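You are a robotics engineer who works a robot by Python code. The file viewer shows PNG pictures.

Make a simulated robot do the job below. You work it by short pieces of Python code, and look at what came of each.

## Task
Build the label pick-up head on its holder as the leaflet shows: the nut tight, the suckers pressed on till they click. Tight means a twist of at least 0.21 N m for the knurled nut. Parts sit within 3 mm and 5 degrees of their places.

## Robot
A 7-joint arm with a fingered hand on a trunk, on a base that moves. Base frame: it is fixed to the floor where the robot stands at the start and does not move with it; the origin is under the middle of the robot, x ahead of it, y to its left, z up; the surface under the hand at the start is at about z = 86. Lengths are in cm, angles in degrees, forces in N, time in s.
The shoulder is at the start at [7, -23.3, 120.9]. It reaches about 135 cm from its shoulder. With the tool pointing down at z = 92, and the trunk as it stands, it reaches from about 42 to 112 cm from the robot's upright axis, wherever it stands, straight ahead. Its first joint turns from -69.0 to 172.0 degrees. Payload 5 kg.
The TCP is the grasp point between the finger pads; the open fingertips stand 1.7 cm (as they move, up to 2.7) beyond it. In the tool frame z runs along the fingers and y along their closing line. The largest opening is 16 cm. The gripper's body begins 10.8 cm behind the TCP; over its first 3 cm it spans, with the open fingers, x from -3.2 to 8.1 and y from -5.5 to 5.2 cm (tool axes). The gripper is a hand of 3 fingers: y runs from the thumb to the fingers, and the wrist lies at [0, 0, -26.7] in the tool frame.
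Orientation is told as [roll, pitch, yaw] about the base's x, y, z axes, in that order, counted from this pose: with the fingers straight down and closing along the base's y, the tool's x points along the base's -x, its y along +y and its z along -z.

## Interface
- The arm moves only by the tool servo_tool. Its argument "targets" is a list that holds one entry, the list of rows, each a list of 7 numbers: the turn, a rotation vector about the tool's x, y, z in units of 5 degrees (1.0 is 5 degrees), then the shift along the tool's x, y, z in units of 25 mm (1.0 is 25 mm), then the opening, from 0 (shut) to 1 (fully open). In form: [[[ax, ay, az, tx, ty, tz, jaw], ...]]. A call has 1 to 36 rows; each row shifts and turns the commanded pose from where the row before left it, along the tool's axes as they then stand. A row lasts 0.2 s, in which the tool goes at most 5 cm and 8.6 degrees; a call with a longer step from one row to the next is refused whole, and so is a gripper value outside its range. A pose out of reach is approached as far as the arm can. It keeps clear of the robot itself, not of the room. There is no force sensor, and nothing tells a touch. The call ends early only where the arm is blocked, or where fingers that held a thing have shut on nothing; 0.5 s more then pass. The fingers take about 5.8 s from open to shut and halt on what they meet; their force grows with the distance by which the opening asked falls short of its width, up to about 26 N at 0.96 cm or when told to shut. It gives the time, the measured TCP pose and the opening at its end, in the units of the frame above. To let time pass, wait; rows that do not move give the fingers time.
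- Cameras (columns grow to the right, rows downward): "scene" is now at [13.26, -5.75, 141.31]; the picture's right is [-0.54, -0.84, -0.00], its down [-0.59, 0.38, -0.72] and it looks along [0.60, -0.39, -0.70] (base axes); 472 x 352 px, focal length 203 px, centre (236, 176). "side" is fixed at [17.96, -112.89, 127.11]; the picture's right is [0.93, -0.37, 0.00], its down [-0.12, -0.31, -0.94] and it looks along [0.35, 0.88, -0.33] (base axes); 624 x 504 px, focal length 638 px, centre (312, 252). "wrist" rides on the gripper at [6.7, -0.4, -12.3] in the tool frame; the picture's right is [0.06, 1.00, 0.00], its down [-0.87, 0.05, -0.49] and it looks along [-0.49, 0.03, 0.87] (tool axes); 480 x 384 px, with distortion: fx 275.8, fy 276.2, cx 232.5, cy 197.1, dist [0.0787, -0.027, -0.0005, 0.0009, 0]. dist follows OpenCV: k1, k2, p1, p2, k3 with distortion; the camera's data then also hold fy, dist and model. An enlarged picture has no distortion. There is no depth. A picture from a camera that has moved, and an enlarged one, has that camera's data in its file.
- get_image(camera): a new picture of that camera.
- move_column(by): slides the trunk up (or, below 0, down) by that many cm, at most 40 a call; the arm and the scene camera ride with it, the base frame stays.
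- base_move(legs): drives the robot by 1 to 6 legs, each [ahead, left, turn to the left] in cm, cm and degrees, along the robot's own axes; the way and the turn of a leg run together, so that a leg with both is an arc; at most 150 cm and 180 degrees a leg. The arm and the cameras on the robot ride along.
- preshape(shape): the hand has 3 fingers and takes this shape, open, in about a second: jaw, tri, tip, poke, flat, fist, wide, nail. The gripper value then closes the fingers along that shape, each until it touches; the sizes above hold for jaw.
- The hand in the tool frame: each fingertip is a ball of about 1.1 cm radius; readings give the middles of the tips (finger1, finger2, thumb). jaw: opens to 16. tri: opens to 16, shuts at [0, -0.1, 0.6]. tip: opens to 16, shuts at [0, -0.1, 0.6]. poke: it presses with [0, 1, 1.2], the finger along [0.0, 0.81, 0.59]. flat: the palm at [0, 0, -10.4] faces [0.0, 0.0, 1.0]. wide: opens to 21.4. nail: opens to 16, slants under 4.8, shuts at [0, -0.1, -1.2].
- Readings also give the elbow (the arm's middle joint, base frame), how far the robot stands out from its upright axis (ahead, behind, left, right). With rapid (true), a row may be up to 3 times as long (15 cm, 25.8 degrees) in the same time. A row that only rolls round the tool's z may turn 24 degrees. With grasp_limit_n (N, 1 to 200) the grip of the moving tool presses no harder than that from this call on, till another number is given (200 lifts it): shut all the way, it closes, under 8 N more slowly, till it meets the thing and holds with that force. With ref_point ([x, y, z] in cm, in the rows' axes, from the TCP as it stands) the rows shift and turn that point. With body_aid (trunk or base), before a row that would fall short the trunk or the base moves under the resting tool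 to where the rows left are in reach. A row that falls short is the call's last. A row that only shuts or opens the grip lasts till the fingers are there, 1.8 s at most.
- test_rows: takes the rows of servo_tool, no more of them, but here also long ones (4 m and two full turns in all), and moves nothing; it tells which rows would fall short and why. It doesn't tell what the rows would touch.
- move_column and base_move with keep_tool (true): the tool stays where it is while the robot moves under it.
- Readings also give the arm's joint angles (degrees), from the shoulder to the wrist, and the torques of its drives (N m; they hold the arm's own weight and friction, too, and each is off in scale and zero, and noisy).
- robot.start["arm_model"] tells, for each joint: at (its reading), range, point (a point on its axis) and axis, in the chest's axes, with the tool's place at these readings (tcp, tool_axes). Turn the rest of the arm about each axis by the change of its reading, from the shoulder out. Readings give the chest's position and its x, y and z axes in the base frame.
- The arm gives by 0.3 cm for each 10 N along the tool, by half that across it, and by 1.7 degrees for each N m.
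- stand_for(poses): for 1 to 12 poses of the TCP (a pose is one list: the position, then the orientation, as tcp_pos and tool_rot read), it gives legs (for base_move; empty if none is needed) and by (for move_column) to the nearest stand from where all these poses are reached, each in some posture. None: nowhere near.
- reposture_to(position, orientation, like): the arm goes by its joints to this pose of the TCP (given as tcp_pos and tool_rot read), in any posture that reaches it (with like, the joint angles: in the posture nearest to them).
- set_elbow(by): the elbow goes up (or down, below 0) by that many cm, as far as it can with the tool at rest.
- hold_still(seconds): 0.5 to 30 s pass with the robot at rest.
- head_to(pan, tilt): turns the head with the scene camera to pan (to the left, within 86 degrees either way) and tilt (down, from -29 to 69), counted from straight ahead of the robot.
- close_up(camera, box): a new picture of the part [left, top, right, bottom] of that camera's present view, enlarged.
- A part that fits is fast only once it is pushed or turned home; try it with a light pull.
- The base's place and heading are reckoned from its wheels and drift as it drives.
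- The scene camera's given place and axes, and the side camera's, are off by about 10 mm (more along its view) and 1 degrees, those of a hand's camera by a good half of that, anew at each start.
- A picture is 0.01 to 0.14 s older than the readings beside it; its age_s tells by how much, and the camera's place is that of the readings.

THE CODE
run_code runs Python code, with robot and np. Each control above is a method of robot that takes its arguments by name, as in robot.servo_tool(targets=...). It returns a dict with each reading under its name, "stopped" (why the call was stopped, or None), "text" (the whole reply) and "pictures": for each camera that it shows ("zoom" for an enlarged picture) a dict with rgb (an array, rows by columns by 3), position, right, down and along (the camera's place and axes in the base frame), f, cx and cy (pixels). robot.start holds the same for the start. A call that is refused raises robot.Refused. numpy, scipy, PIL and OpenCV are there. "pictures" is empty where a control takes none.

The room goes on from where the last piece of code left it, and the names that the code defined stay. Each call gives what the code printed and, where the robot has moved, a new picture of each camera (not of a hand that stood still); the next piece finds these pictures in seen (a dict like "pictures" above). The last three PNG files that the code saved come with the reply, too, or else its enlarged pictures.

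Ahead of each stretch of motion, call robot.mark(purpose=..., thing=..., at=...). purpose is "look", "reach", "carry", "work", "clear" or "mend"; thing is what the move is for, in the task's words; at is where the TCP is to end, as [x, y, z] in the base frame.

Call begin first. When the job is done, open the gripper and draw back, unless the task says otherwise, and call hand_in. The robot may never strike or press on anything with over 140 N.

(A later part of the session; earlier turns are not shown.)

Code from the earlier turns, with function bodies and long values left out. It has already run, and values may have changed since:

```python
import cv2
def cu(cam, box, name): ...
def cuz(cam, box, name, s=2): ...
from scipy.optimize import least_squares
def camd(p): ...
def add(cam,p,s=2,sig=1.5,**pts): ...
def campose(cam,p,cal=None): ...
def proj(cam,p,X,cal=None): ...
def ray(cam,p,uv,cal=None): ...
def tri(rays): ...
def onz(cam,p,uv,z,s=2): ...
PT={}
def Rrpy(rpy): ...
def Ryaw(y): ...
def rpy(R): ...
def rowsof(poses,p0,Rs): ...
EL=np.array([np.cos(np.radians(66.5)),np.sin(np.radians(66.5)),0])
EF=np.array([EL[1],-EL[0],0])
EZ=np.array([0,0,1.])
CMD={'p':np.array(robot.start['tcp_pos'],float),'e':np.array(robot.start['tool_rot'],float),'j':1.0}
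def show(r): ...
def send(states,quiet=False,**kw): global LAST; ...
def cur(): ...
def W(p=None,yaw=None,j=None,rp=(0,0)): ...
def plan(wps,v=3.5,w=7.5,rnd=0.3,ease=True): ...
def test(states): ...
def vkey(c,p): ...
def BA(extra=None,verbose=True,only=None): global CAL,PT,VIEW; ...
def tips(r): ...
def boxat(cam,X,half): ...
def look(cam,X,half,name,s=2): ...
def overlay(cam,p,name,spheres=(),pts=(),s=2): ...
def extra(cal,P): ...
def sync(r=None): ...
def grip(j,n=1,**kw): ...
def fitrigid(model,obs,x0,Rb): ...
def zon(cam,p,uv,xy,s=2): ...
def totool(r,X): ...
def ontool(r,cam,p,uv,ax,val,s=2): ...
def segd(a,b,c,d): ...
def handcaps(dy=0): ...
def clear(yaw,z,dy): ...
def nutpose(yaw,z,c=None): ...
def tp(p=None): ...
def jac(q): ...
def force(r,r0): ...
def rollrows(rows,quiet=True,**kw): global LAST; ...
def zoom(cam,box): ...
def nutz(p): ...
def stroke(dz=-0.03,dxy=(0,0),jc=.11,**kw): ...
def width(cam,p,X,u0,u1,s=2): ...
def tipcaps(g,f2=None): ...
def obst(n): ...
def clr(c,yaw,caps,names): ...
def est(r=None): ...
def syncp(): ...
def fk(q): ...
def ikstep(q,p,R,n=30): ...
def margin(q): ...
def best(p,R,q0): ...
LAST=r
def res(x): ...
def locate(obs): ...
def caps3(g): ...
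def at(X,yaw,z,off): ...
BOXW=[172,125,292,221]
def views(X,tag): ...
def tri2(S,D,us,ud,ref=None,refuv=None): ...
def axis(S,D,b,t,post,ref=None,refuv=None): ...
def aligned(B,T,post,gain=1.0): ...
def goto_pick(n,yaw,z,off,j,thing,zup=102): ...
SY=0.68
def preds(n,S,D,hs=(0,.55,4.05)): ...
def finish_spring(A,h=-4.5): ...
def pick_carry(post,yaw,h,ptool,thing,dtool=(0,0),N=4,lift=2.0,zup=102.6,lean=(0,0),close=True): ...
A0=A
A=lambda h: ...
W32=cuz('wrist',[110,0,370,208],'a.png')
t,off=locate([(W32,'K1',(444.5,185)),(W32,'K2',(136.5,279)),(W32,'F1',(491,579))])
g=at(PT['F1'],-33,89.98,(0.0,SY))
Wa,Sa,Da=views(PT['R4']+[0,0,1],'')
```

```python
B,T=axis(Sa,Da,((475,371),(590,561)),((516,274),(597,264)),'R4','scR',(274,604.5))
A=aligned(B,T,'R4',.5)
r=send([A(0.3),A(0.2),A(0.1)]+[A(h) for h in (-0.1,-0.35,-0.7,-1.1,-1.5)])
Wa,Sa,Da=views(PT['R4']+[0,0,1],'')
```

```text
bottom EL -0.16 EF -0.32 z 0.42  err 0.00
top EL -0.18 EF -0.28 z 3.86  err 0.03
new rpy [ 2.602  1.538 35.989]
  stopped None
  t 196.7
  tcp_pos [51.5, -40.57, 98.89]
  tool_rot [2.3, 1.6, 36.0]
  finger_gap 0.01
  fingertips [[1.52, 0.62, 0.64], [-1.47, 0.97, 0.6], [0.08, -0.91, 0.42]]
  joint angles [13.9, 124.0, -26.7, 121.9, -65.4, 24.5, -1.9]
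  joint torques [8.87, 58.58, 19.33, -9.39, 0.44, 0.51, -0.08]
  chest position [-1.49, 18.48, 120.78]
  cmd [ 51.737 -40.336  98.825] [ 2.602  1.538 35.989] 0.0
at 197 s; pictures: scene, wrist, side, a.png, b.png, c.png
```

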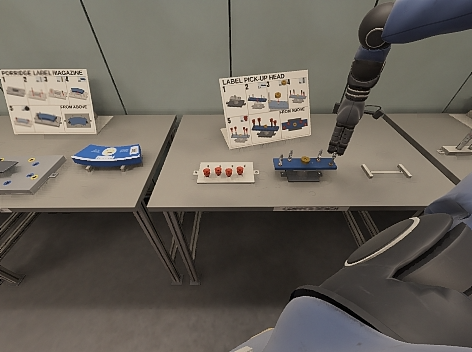

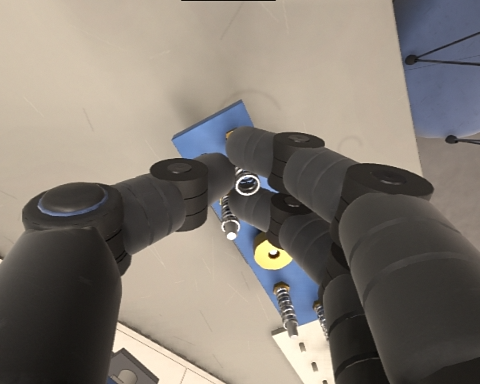

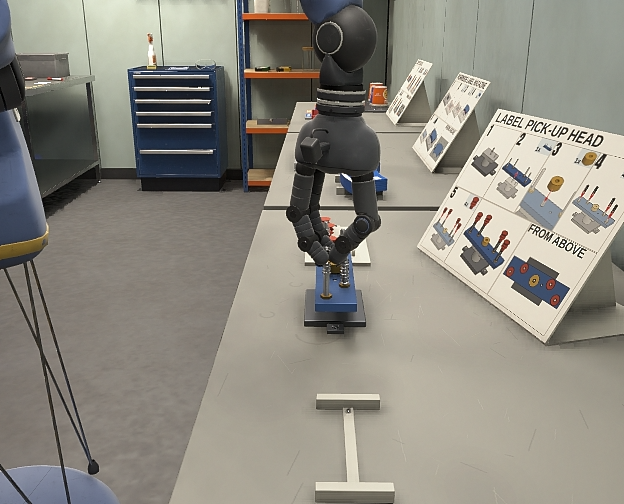

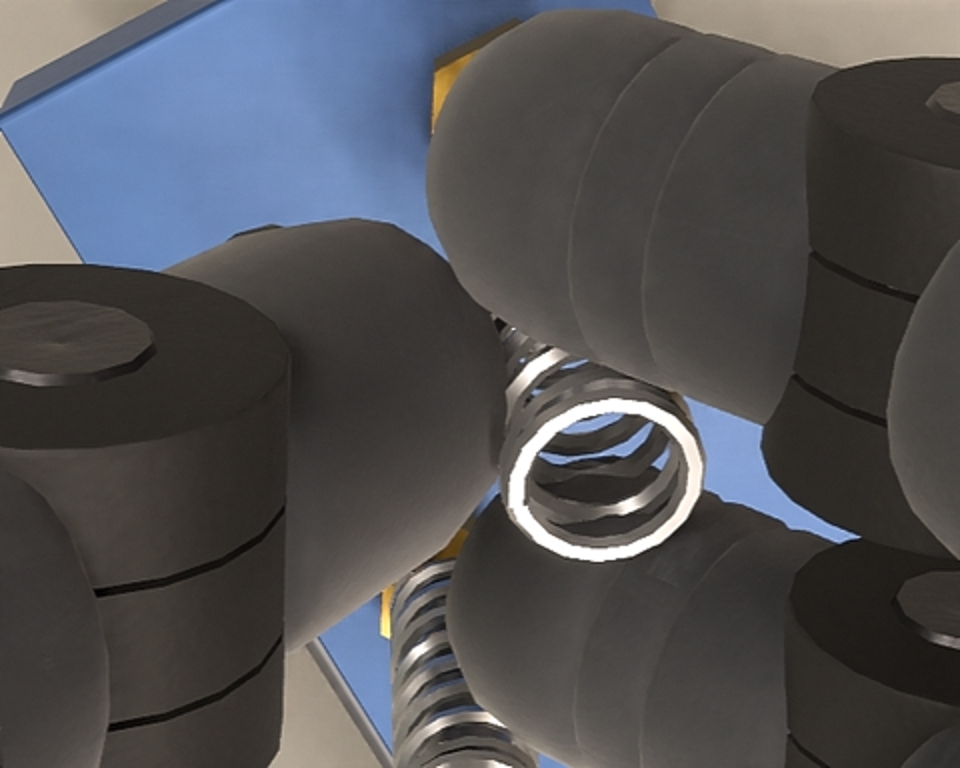

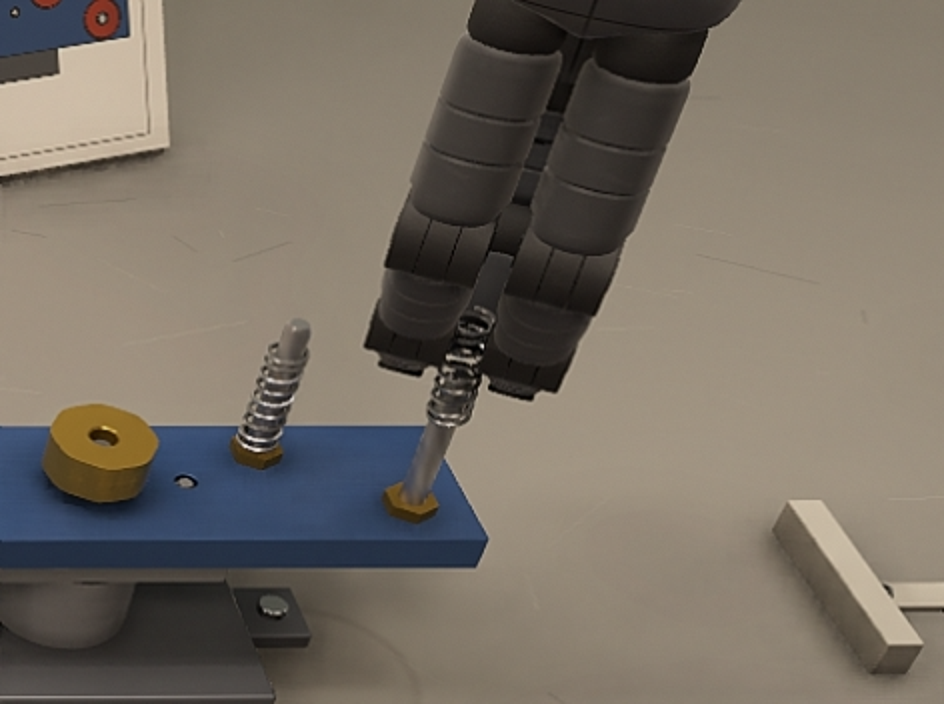

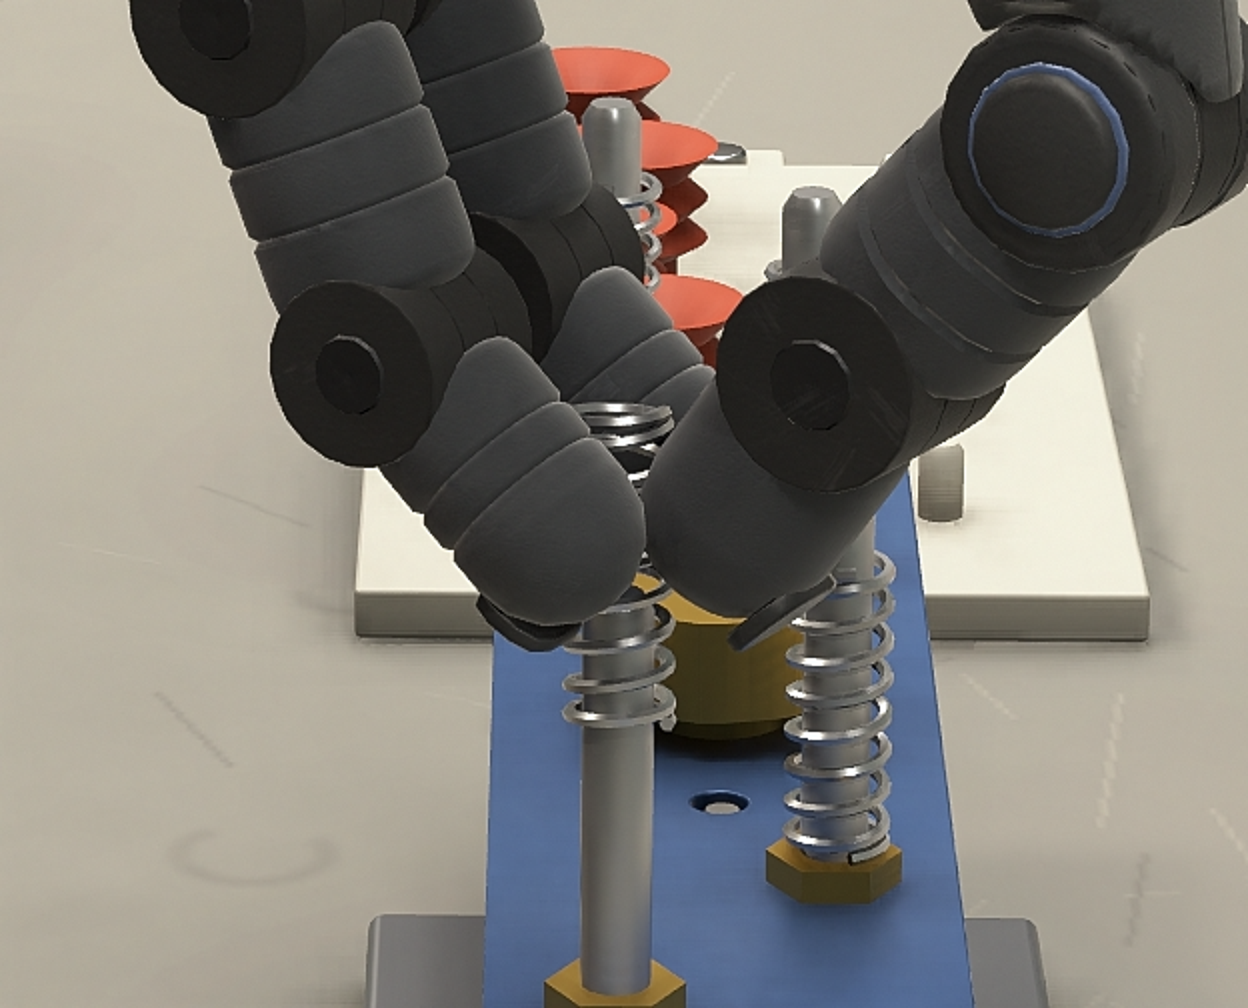

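```python
for i in range(1,5):
    PT['G%d'%i]=np.array([*PT['F%d'%i][:2],88.05]);PT['KM%d'%i]=PT['R%d'%i]+[0,0,1.6]
_ob=obst
def obst(n):
    if n[0]=='G': return [(PT[n]-[0,0,.2],PT[n]-[0,0,1.3],.35)]
    return _ob(n)
KY=0.38
for yaw in np.arange(-113.5,130,10):
    out=[];o2=[]
    for i in (4,3,2,1):
        names=['G1','G2','G3','G4']+['K%d'%k for k in range(1,i)]
        out.append(round(float(clr(at(PT['K%d'%i],yaw,88.8,(0,KY)),yaw,caps3(3.1),names)),1))
        nb={1:2,2:1,3:4,4:3}[5-i]
        o2.append(round(float(clr(at(PT['R%d'%(5-i)],yaw,97.9,(0,KY)),yaw,caps3(3.1),['R%d'%nb,'KM%d'%nb])),1))
    print(yaw,'K4..1',out,'R1..4',o2)
```

```text
-113.5 K4..1 [0.0, 0.6, 0.5, 0.8] R1..4 [0.1, 1.3, 1.2, 0.1]
-103.5 K4..1 [0.2, 0.2, 0.1, 0.7] R1..4 [0.6, 2.0, 0.5, -0.7]
-93.5 K4..1 [0.5, -0.3, -0.1, 0.6] R1..4 [1.0, 2.2, -0.1, -1.1]
-83.5 K4..1 [0.5, -0.7, 0.1, 0.6] R1..4 [1.5, 1.8, -0.5, -1.0]
-73.5 K4..1 [0.1, -1.1, -0.1, 0.8] R1..4 [2.0, 1.3, -0.9, -0.9]
-63.5 K4..1 [-0.4, -1.0, -0.6, 1.2] R1..4 [2.2, 0.8, -1.1, -1.0]
-53.5 K4..1 [-0.9, -1.1, -1.1, 1.7] R1..4 [1.6, 0.4, -1.1, -1.0]
-43.5 K4..1 [-1.1, -1.0, -0.9, 2.1] R1..4 [0.9, -0.2, -1.1, -1.1]
-33.5 K4..1 [-1.0, -0.9, -1.0, 2.5] R1..4 [0.3, -1.0, -0.6, -1.0]
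-23.5 K4..1 [-0.9, -0.9, -1.1, 3.0] R1..4 [-0.3, -1.1, -0.2, -1.1]
-13.5 K4..1 [-1.0, -0.9, -1.0, 3.3] R1..4 [-0.7, -1.1, 0.3, -0.8]
-3.5 K4..1 [-0.9, -1.1, -1.1, 2.9] R1..4 [-1.0, -1.0, 1.0, -0.1]
6.5 K4..1 [-0.8, -1.1, -1.1, 2.5] R1..4 [-1.0, -1.1, 1.7, 0.4]
16.5 K4..1 [-1.0, -0.6, -1.0, 2.4] R1..4 [-1.0, -1.1, 2.3, 0.8]
26.5 K4..1 [-1.0, -0.2, -1.0, 2.1] R1..4 [-1.0, -1.1, 1.9, 1.3]
36.5 K4..1 [-0.7, 0.3, -0.5, 1.6] R1..4 [-0.4, -1.1, 1.4, 1.8]
46.5 K4..1 [-0.1, 0.8, 0.1, 1.1] R1..4 [0.0, -1.0, 1.0, 2.2]
56.5 K4..1 [0.3, 0.7, -0.1, 0.7] R1..4 [0.6, -0.5, 0.5, 1.8]
66.5 K4..1 [0.8, 1.0, -0.1, 0.5] R1..4 [1.3, 0.1, 0.1, 1.2]
76.5 K4..1 [1.2, 1.4, 0.2, 0.6] R1..4 [2.0, 0.6, -0.7, 0.5]
86.5 K4..1 [0.7, 1.2, 0.7, 0.9] R1..4 [2.2, 1.0, -1.1, -0.1]
96.5 K4..1 [0.5, 0.6, 1.3, 1.4] R1..4 [1.8, 1.5, -1.0, -0.5]
106.5 K4..1 [0.5, 0.0, 1.3, 2.0] R1..4 [1.3, 2.0, -1.0, -0.9]
116.5 K4..1 [0.8, -0.6, 0.7, 2.5] R1..4 [0.8, 2.2, -1.0, -1.1]
126.5 K4..1 [0.3, -1.2, 0.1, 3.0] R1..4 [0.4, 1.6, -1.0, -1.1]
at 197 s; pictures: none, as the robot has not moved
```

```python
finish_spring(A)
def goto_pick(n,yaw,z,off,j,thing,zup=102,zmid=101):
    a=cur();tgt=at(PT[n],yaw,z,off)
    robot.mark(purpose='reach',thing=thing,at=list(map(float,tgt)))
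    up=a.copy();up[2]=zup
    st=plan([up,W([tgt[0],tgt[1],zmid],yaw,j),W(tgt,yaw,j)],v=2.4,rnd=.35)
    return send(st)
r=goto_pick('K4',76,92.0,(0,KY),.21,'sucker',zup=103)
W32=cuz('wrist',[110,60,370,268],'a.png')
for n in ('K1','K2','K3','K4'): print(n,2*proj('wrist',W32,PT[n]-off))
D32=cuz('side',[276,212,396,309],'c.png')
S32=look('scene',PT['stud'],39,'b.png')
```

```text
stopped None
  t 204.5
  tcp_pos [65.96, -9.61, 92.13]
  tool_rot [0.0, -0.2, 75.9]
  finger_gap 3.12
  fingertips [[1.54, 2.69, 0.57], [-1.49, 2.75, 0.77], [-0.05, -2.82, 0.52]]
  joint angles [-34.7, 135.6, 20.4, 124.0, -50.8, 17.3, -3.7]
  joint torques [30.47, 31.88, 16.94, -8.65, 0.07, -0.14, -0.03]
  chest position [-1.14, 18.84, 120.85]
  cmd [66.06  -9.331 92.   ] [ 0.  0. 76.] 0.21
K1 [380.163 920.625]
K2 [387.394 765.958]
K3 [475.615 602.124]
K4 [478.496 364.262]
at 204 s; pictures: scene, wrist, side, a.png, c.png, b.png
```

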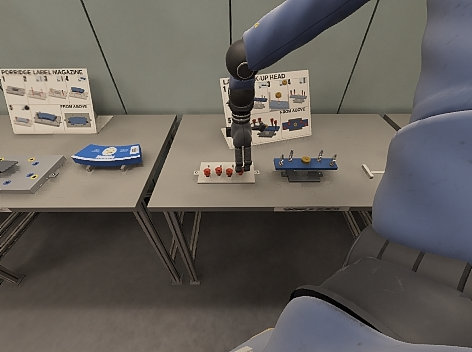

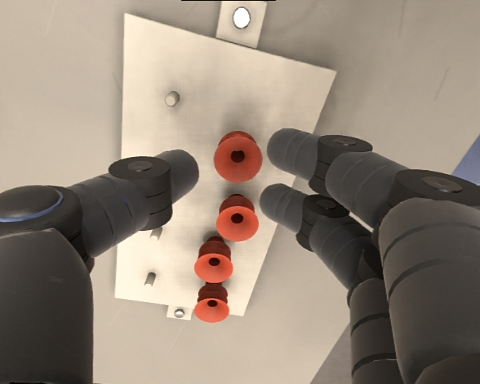

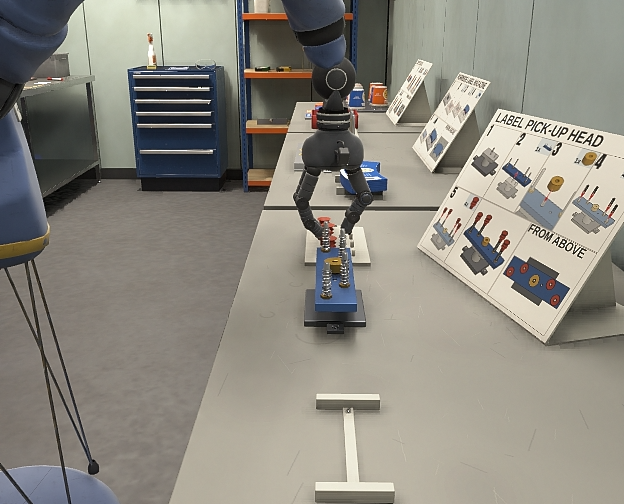

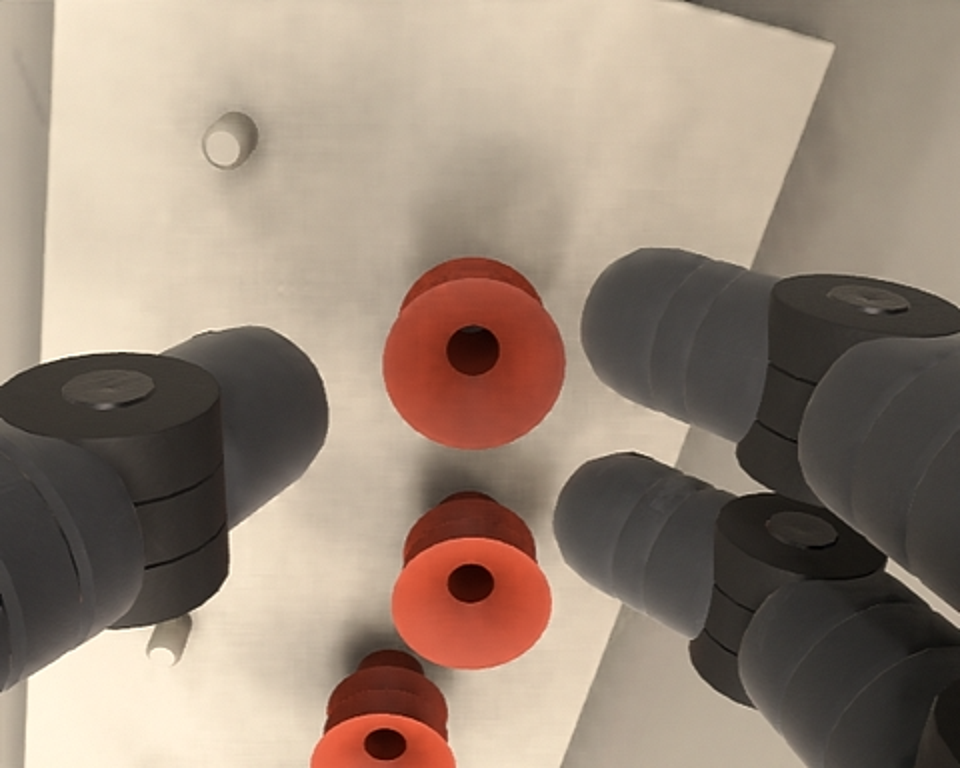

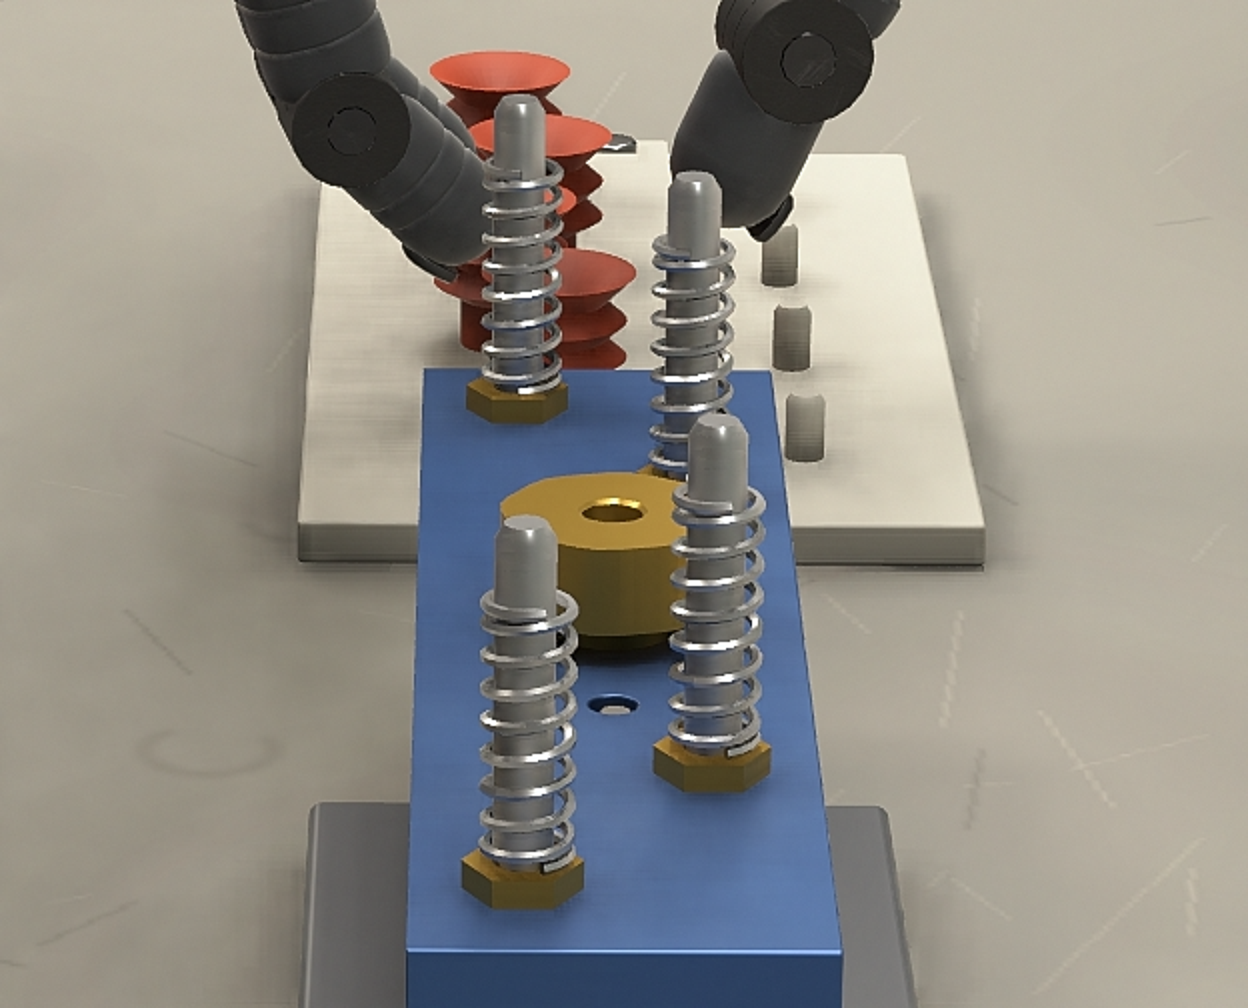

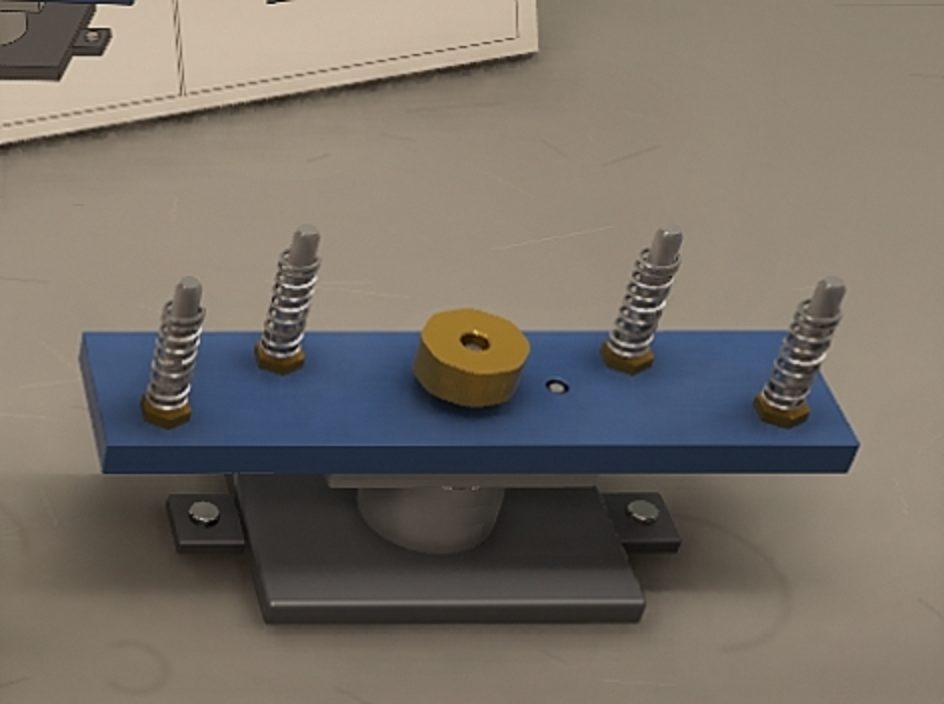

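```python
t,off=locate([(W32,'K4',(474.5,366)),(W32,'K3',(472,605)),(W32,'tFR',(834,46))]);print(t)
CMD['p']=t['tcp_pos'].copy()
g=at(PT['K4'],76,88.8,(0.0,KY))
robot.mark(purpose='reach',thing='sucker',at=list(map(float,g)))
r=send(plan([W(g+[0,0,2.4],76),W(g,76)],v=0.8))
W33=cuz('wrist',BOXW,'a.png')
r=grip(0.0,grasp_limit_n=12)
W34=cuz('wrist',BOXW,'b.png')
D34=look('side',PT['K4'],52,'c.png')
```

```text
offset [ 0.106  0.215 -0.019] res [ 0.5  2.   0.5 -0.7 -1.  -1.4]
{'tcp_pos': array([66.042, -9.342, 92.121]), 'tool_rot': array([ 0.061,  0.046, 75.861])}
  stopped None
  t 206.1
  tcp_pos [65.94, -9.64, 88.57]
  tool_rot [0.0, -0.2, 75.9]
  finger_gap 3.12
  fingertips [[1.54, 2.69, 0.57], [-1.49, 2.75, 0.77], [-0.05, -2.82, 0.52]]
  joint angles [-38.0, 135.5, 20.1, 123.8, -49.1, 14.3, -3.6]
  joint torques [31.33, 31.5, 16.68, -7.45, 0.03, 0.04, -0.05]
  chest position [-1.13, 18.85, 120.85]
  cmd [66.06  -9.331 88.8  ] [ 0.  0. 76.] 0.21
  stopped None
  t 207.6
  tcp_pos [65.94, -9.67, 88.57]
  tool_rot [0.0, -0.2, 75.9]
  finger_gap 1.49
  fingertips [[1.56, 1.85, 0.63], [-1.52, 1.5, 0.66], [0.0, -1.86, 0.35]]
  joint angles [-38.0, 135.5, 20.1, 123.8, -49.1, 14.3, -3.7]
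  joint torques [31.29, 31.58, 16.8, -7.7, 0.0, -0.01, -0.02]
  chest position [-1.14, 18.85, 120.85]
  cmd [66.06  -9.331 88.8  ] [ 0.  0. 76.] 0.0
at 208 s; pictures: scene, wrist, side, a.png, b.png, c.png
```

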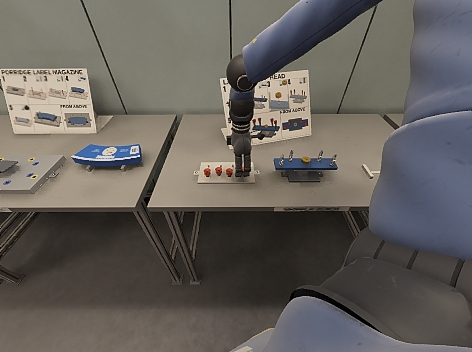

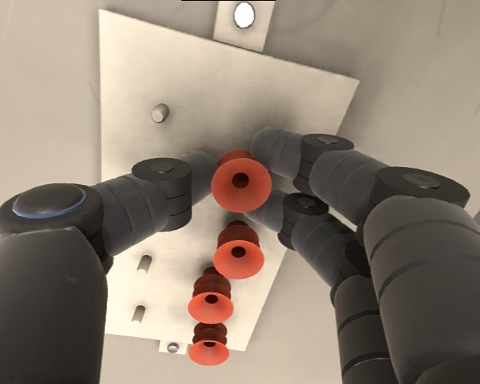

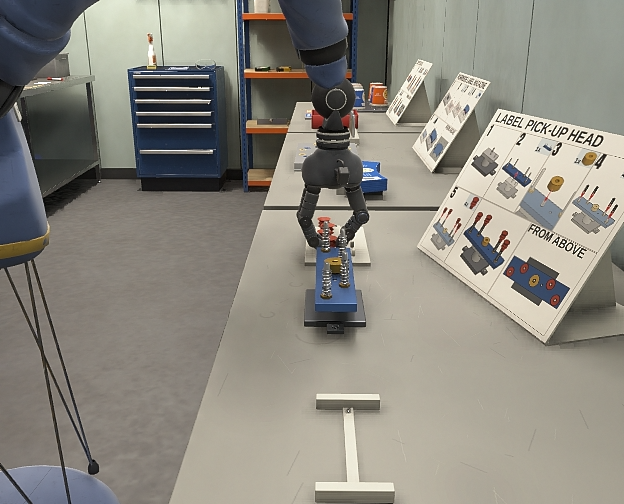

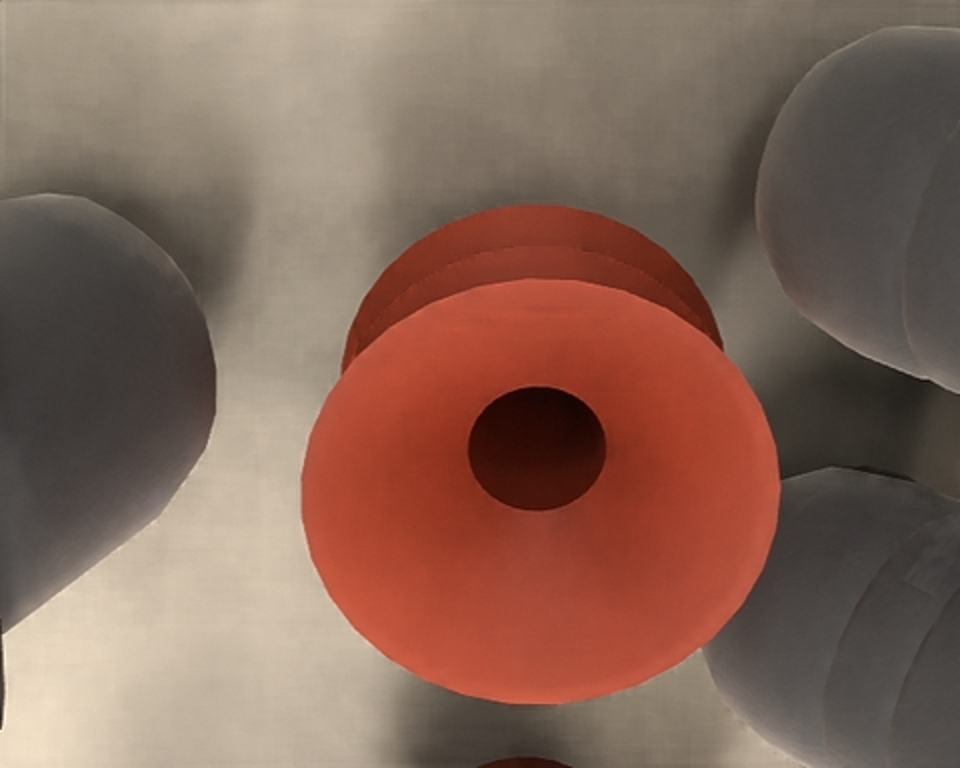

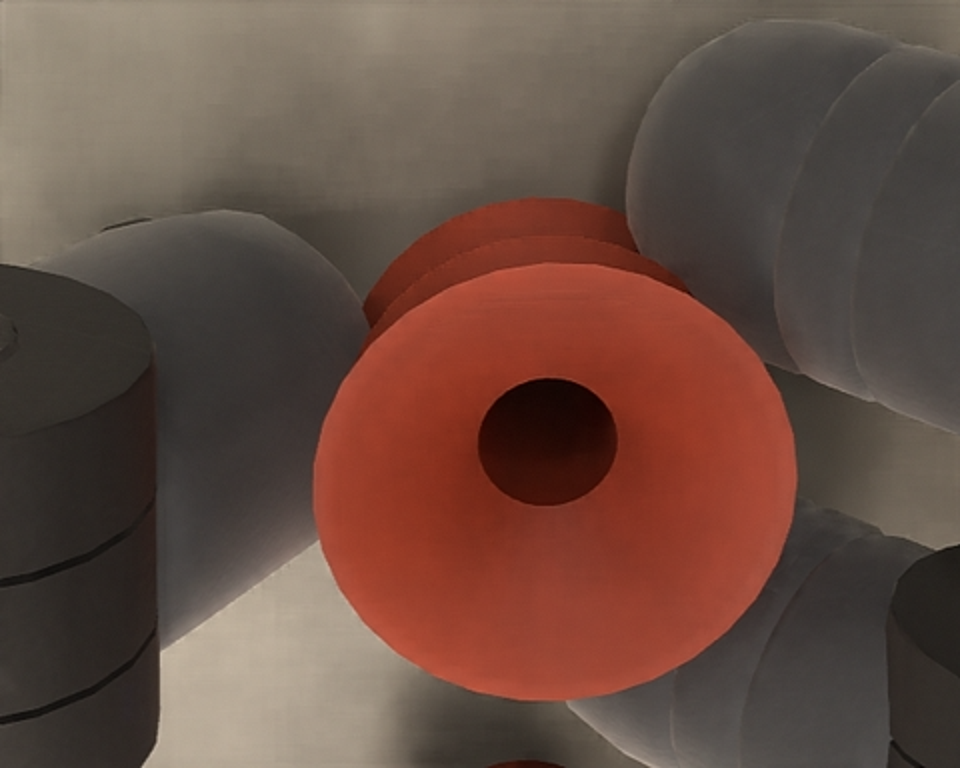

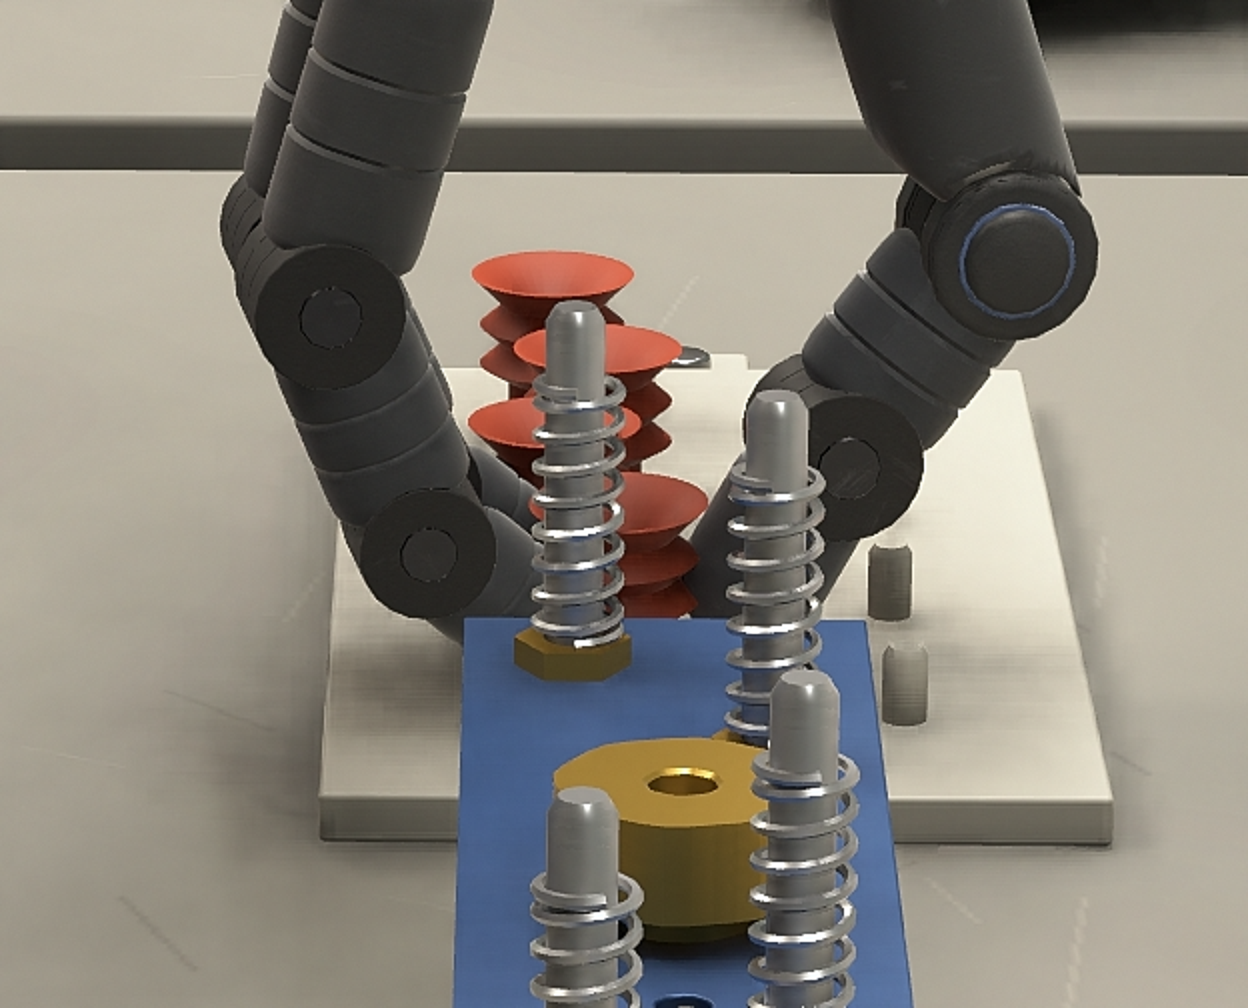

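```python
from scipy.ndimage import map_coordinates, gaussian_filter
def sucker_edges(p):
    im=p['rgb'].astype(float);R=im[...,0];red=R-im[...,2]
    m=((R<75)&(R>1.8*im[...,2]+8)).astype(np.uint8);m[:150]=0;m[300:]=0;m[:,:190]=0;m[:,350:]=0
    m=cv2.morphologyEx(m,cv2.MORPH_OPEN,np.ones((9,9)))
    n,lab,stt,cen=cv2.connectedComponentsWithStats(m);i=1+np.argmax(stt[1:,4]);c=cen[i]
    G=gaussian_filter(red,.7);hole=[];rim=[]
    def edge(c,a,r0,r1,sg):
        rr=np.arange(r0,r1,.25);x=c[0]+rr*np.cos(a);y=c[1]+rr*np.sin(a)
        g=sg*np.gradient(map_coordinates(G,[y,x],order=3,mode='nearest'));k=np.argmax(g);return np.array([x[k]+.5,y[k]+.5]),g[k]
    for a in np.linspace(0,2*np.pi,36,endpoint=False):
        hole.append(edge(c,a,22,45,1)[0])
    c2=c+[1.5,21]
    for a in np.linspace(0,2*np.pi,72,endpoint=False):
        r0=1/np.hypot(np.cos(a)/120,np.sin(a)/108)
        e,g=edge(c2,a,r0-9,r0+9,-1);rim.append(e)
    return np.array(hole),np.array(rim)
DIM=[1.4,0.42,0.55]
def sucker_fit(p,fixed=None):
    hole,rim=sucker_edges(p);t=tp(p);Rt=Rrpy(t['tool_rot'])
    o=totool(t,campose('wrist',p)[0])
    dh=np.array([ray('wrist',p,u)[1] for u in hole])@Rt;dr=np.array([ray('wrist',p,u)[1] for u in rim])@Rt
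    def circ(d,c,n,rad):
        X=o+d*(((c-o)@n)/(d@n))[:,None];return np.linalg.norm(X-c,axis=1)-rad
    def res(x):
        if fixed: n=EZ@Rt;D=[1.4,x[3],x[4]]
        else: n=np.array([np.radians(x[3]),np.radians(x[4]),-1]);n/=np.linalg.norm(n);D=DIM
        return np.r_[circ(dr,x[:3],n,D[0]),circ(dh,x[:3]-n*D[2],n,D[1])]
    s=least_squares(res,[0,.4,-.7]+([.42,.55] if fixed else [0,0]),loss='cauchy',f_scale=.005)
    print('rim centre',s.x[:3],'lean/dims',s.x[3:],'median res',round(float(np.median(np.abs(s.fun))),4))
    return s.x
x=sucker_fit(W33,True);DIM=[1.4,x[3],x[4]]
sucker_fit(W33);x=sucker_fit(W34)
```

```text
rim centre [ 0.027  0.341 -0.878] lean/dims [0.423 0.698] median res 0.0016
rim centre [ 0.027  0.341 -0.879] lean/dims [-0.014  0.016] median res 0.0017
rim centre [ 0.155  0.417 -0.995] lean/dims [1.771 1.816] median res 0.0016
at 208 s; pictures: none, as the robot has not moved
```

```python
def sk(x):
    n=np.array([np.radians(x[3]),np.radians(x[4]),-1]);n/=np.linalg.norm(n);return x[:3]-2.8*n,n
CMD['p']=CMD['p']-0.08*EL-0.15*EF+[0,0,-.1]
r=pick_carry('R1',55,0.5,sk(x)[0],'sucker',lean=x[3:5],close=False,zup=101.5)
Wa,Sa,Da=views(PT['R1']+[0,0,1],'');preds('R1',Sa,Da,(0,.5,3.3));x=sucker_fit(Wa)
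```

```text
stopped None
  t 211.5
  tcp_pos [59.09, -23.13, 99.54]
  tool_rot [1.8, 1.8, 55.0]
  finger_gap 1.25
  fingertips [[1.56, 1.85, 0.63], [-1.47, 1.57, 0.66], [0.03, -1.79, 0.5]]
  joint angles [-12.3, 124.9, 6.9, 126.1, -64.7, 24.0, 1.6]
  joint torques [19.95, 51.33, 18.52, -9.22, -0.17, -0.07, 0.06]
  chest position [-1.23, 18.65, 120.79]
  cmd [ 59.199 -22.727  99.502] [ 1.817  1.77  55.   ] 0.0
scene [[463.7, 378.8], [466.3, 365.3], [481.1, 287.0]] scL [479.487 607.692] scR [917.776 605.901]
side [[623.7, 571.4], [624.0, 535.7], [625.4, 333.5]] scL [ 712.712 1354.009] scR [ 735.875 1820.018]
rim centre [ 0.143  0.429 -0.936] lean/dims [0.038 1.497] median res 0.0017
at 212 s; pictures: scene, wrist, side, a.png, b.png, c.png
```

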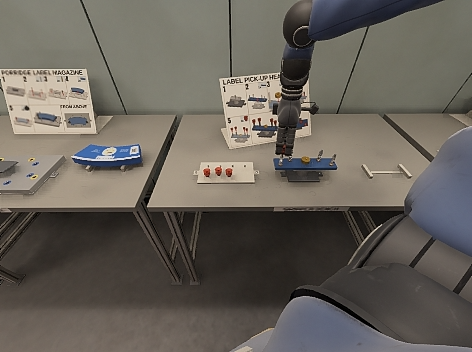

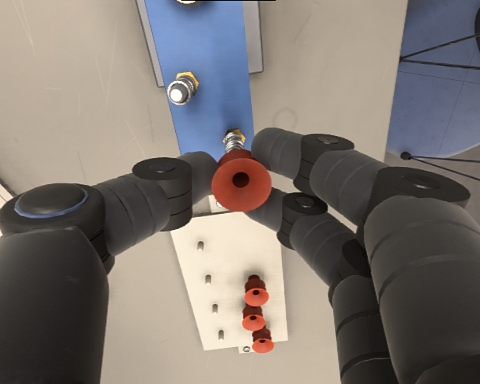

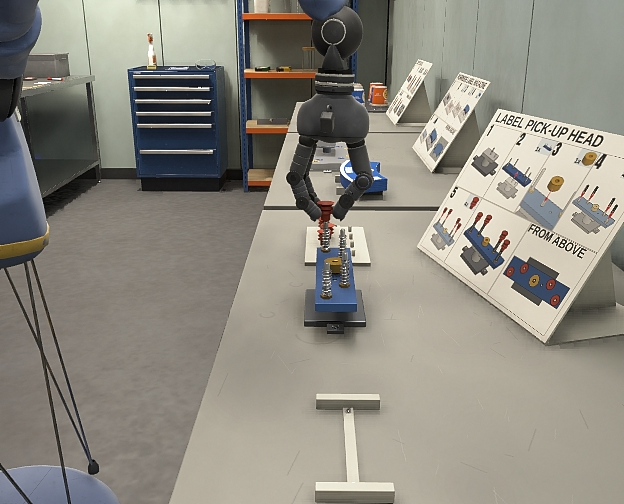

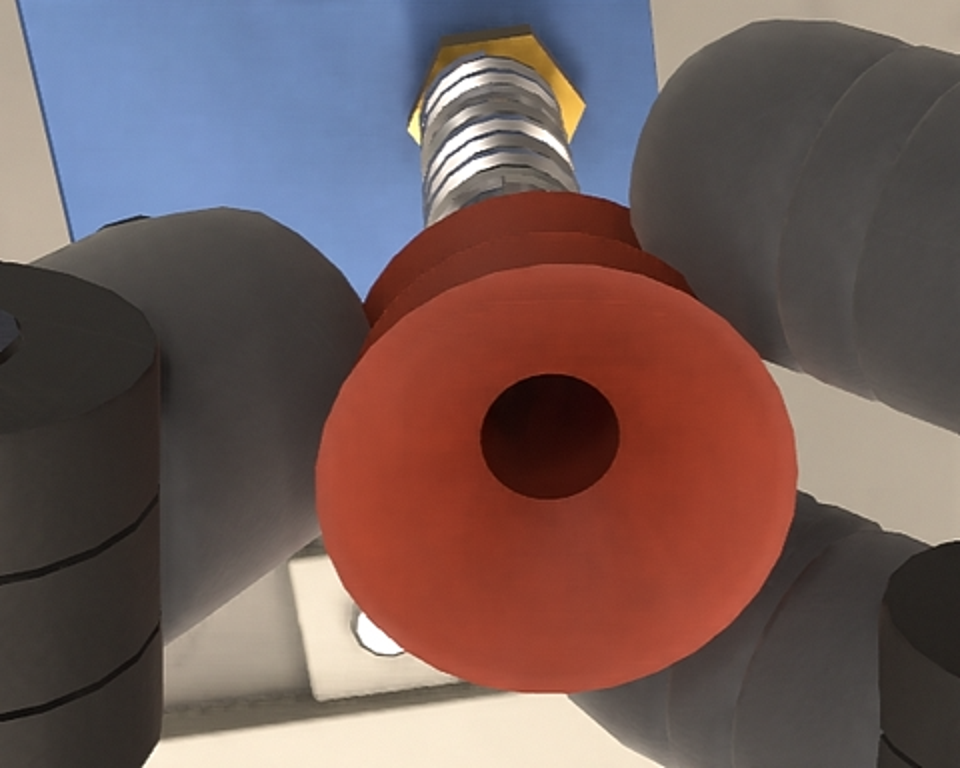

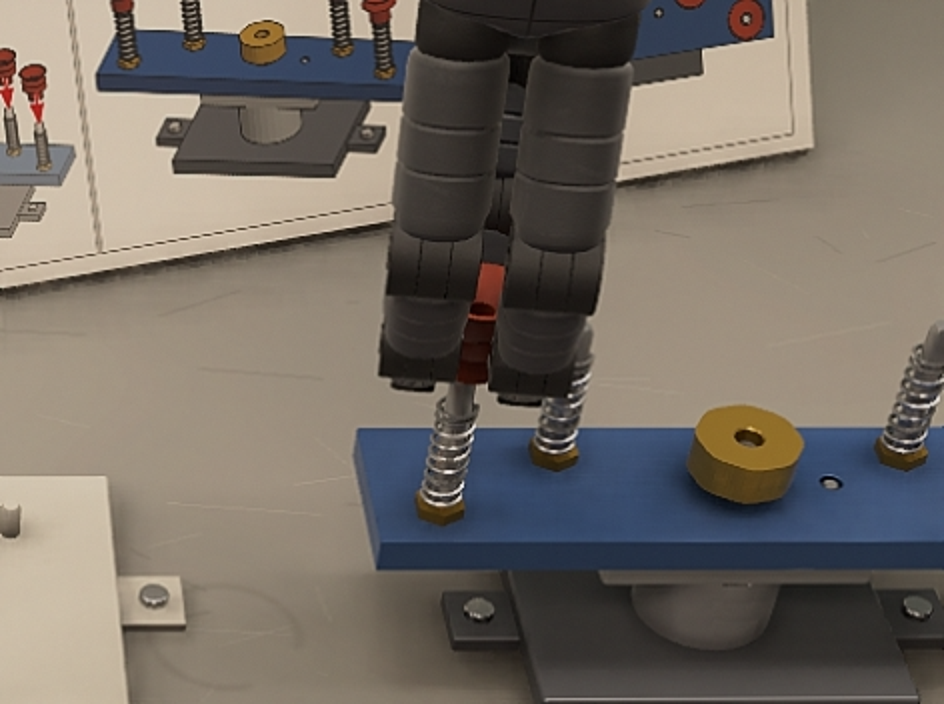

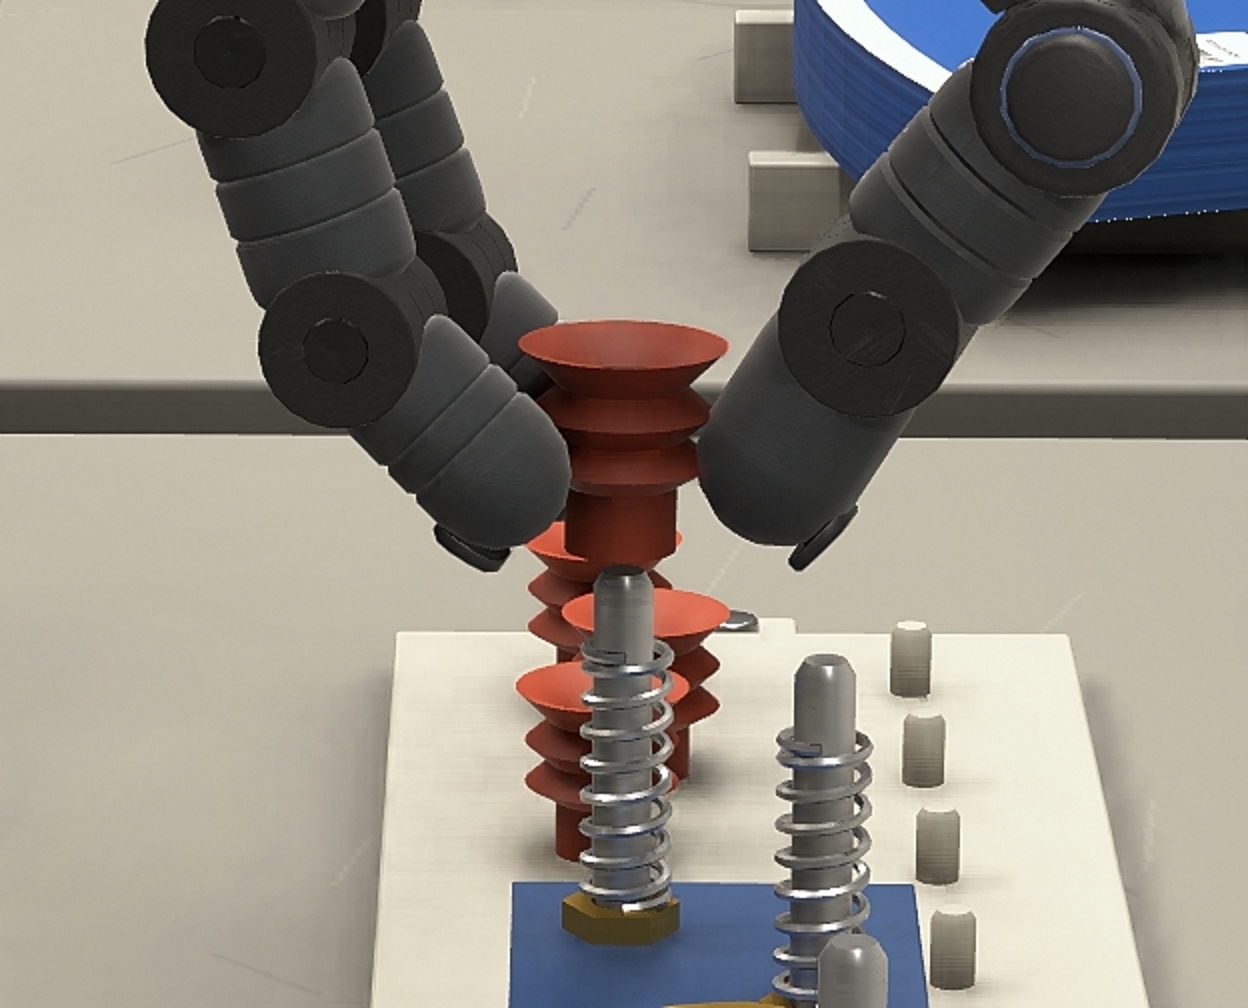

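```python
def wlook(n,name='a.png'):
    p=look('wrist',PT[n]-off,60,name);print(n,'pred',2*proj('wrist',p,PT[n]-off));return p
Wb=wlook('R2')
```

```text
R2 pred [475.09  370.411]
at 212 s; pictures: a.png
```

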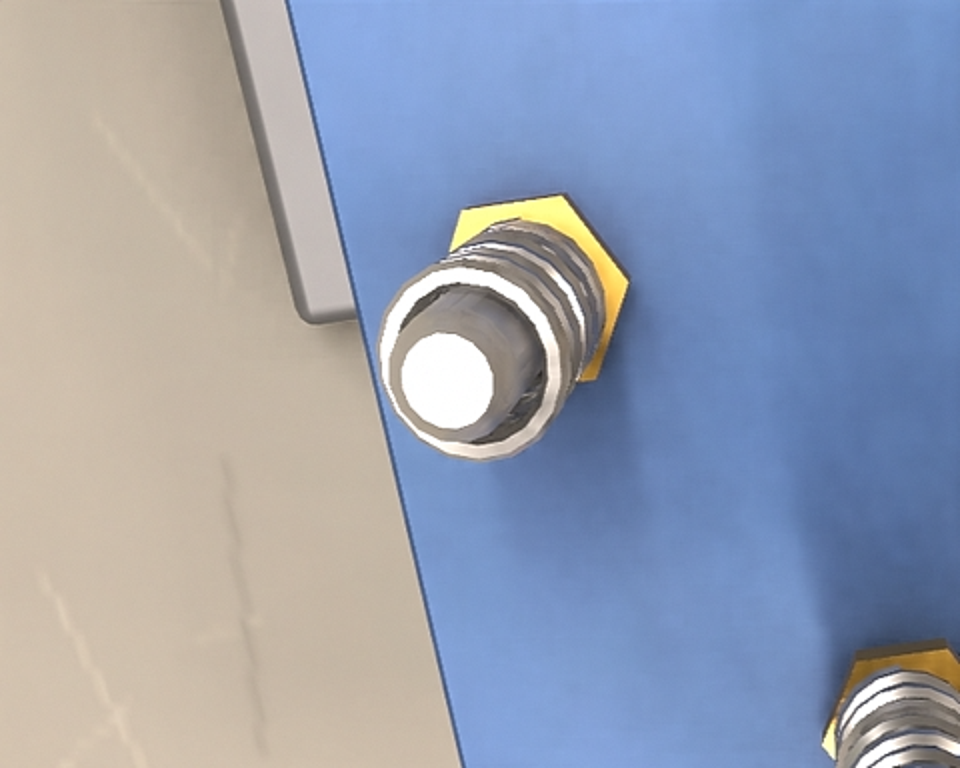

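```python
def sucker_pose(x,wobs,D,rimuv,post):
    t=tp(wobs[0][0]);R=Rrpy((np.array(t['tool_rot'])+np.array(LAST['tool_rot']))/2);b,n=sk(x)
    def res(d):
        return np.r_[np.concatenate([(2*proj('wrist',p,PT[m]-d)-uv)/5 for p,m,uv in wobs]),(2*proj('side',D,t['tcp_pos']+d+R@x[:3])-rimuv)/1.0]
    s=least_squares(res,off);P=t['tcp_pos']+s.x;B=P+R@b;T=P+R@x[:3]
    print('off',s.x,'res',np.round(s.fun,1))
    for nm,X in (('bottom',B),('rim',T)):
        d=X-PT[post];print(nm,'EL %.2f EF %.2f z %.2f'%(d@EL,d@EF,d[2]),'side px',2*proj('side',D,X))
    return B,T
B,T=sucker_pose(x,[(Wb,'R2',(447.5,380.5))],Da,(623.5,344.5),'R1')
```

```text
off [-0.061  0.255 -0.039] res [ 0.3 -0.1 -0.1  0. ]
bottom EL -0.14 EF -0.06 z 0.37 side px [619.868 548.27 ]
rim EL -0.06 EF -0.03 z 3.16 side px [623.361 344.524]
at 212 s; pictures: none, as the robot has not moved
```

```python
A=aligned(B,T,'R1',.8)
rfree=r
robot.mark(purpose='work',thing='sucker',at=list(map(float,A(-1.5)[:3])))
r=send([A(0.28),A(0.18),A(0.08),A(-0.1),A(-0.35),A(-0.6)])
print(force(r,rfree))
Wa,Sa,Da=views(PT['R1']+[0,0,1],'');x=sucker_fit(Wa)
```

```text
new rpy [ 1.621  0.382 54.996]
  stopped None
  t 213.2
  tcp_pos [59.25, -22.97, 98.73]
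  tool_rot [1.6, 0.4, 55.0]
  finger_gap 1.34
  fingertips [[1.56, 1.85, 0.63], [-1.47, 1.57, 0.66], [-0.03, -1.65, 0.53]]
  joint angles [-12.1, 123.7, 6.4, 126.4, -63.9, 22.8, 1.6]
  joint torques [18.63, 51.32, 19.4, -8.99, 0.74, 0.21, -0.04]
  chest position [-1.24, 18.65, 120.79]
  cmd [ 59.274 -22.654  98.544] [ 1.621  0.382 54.996] 0.0
[-1.087 -2.633  1.325]
rim centre [ 0.111  0.414 -0.971] lean/dims [-1.533  1.24 ] median res 0.0014
at 213 s; pictures: scene, wrist, side, a.png, b.png, c.png
```

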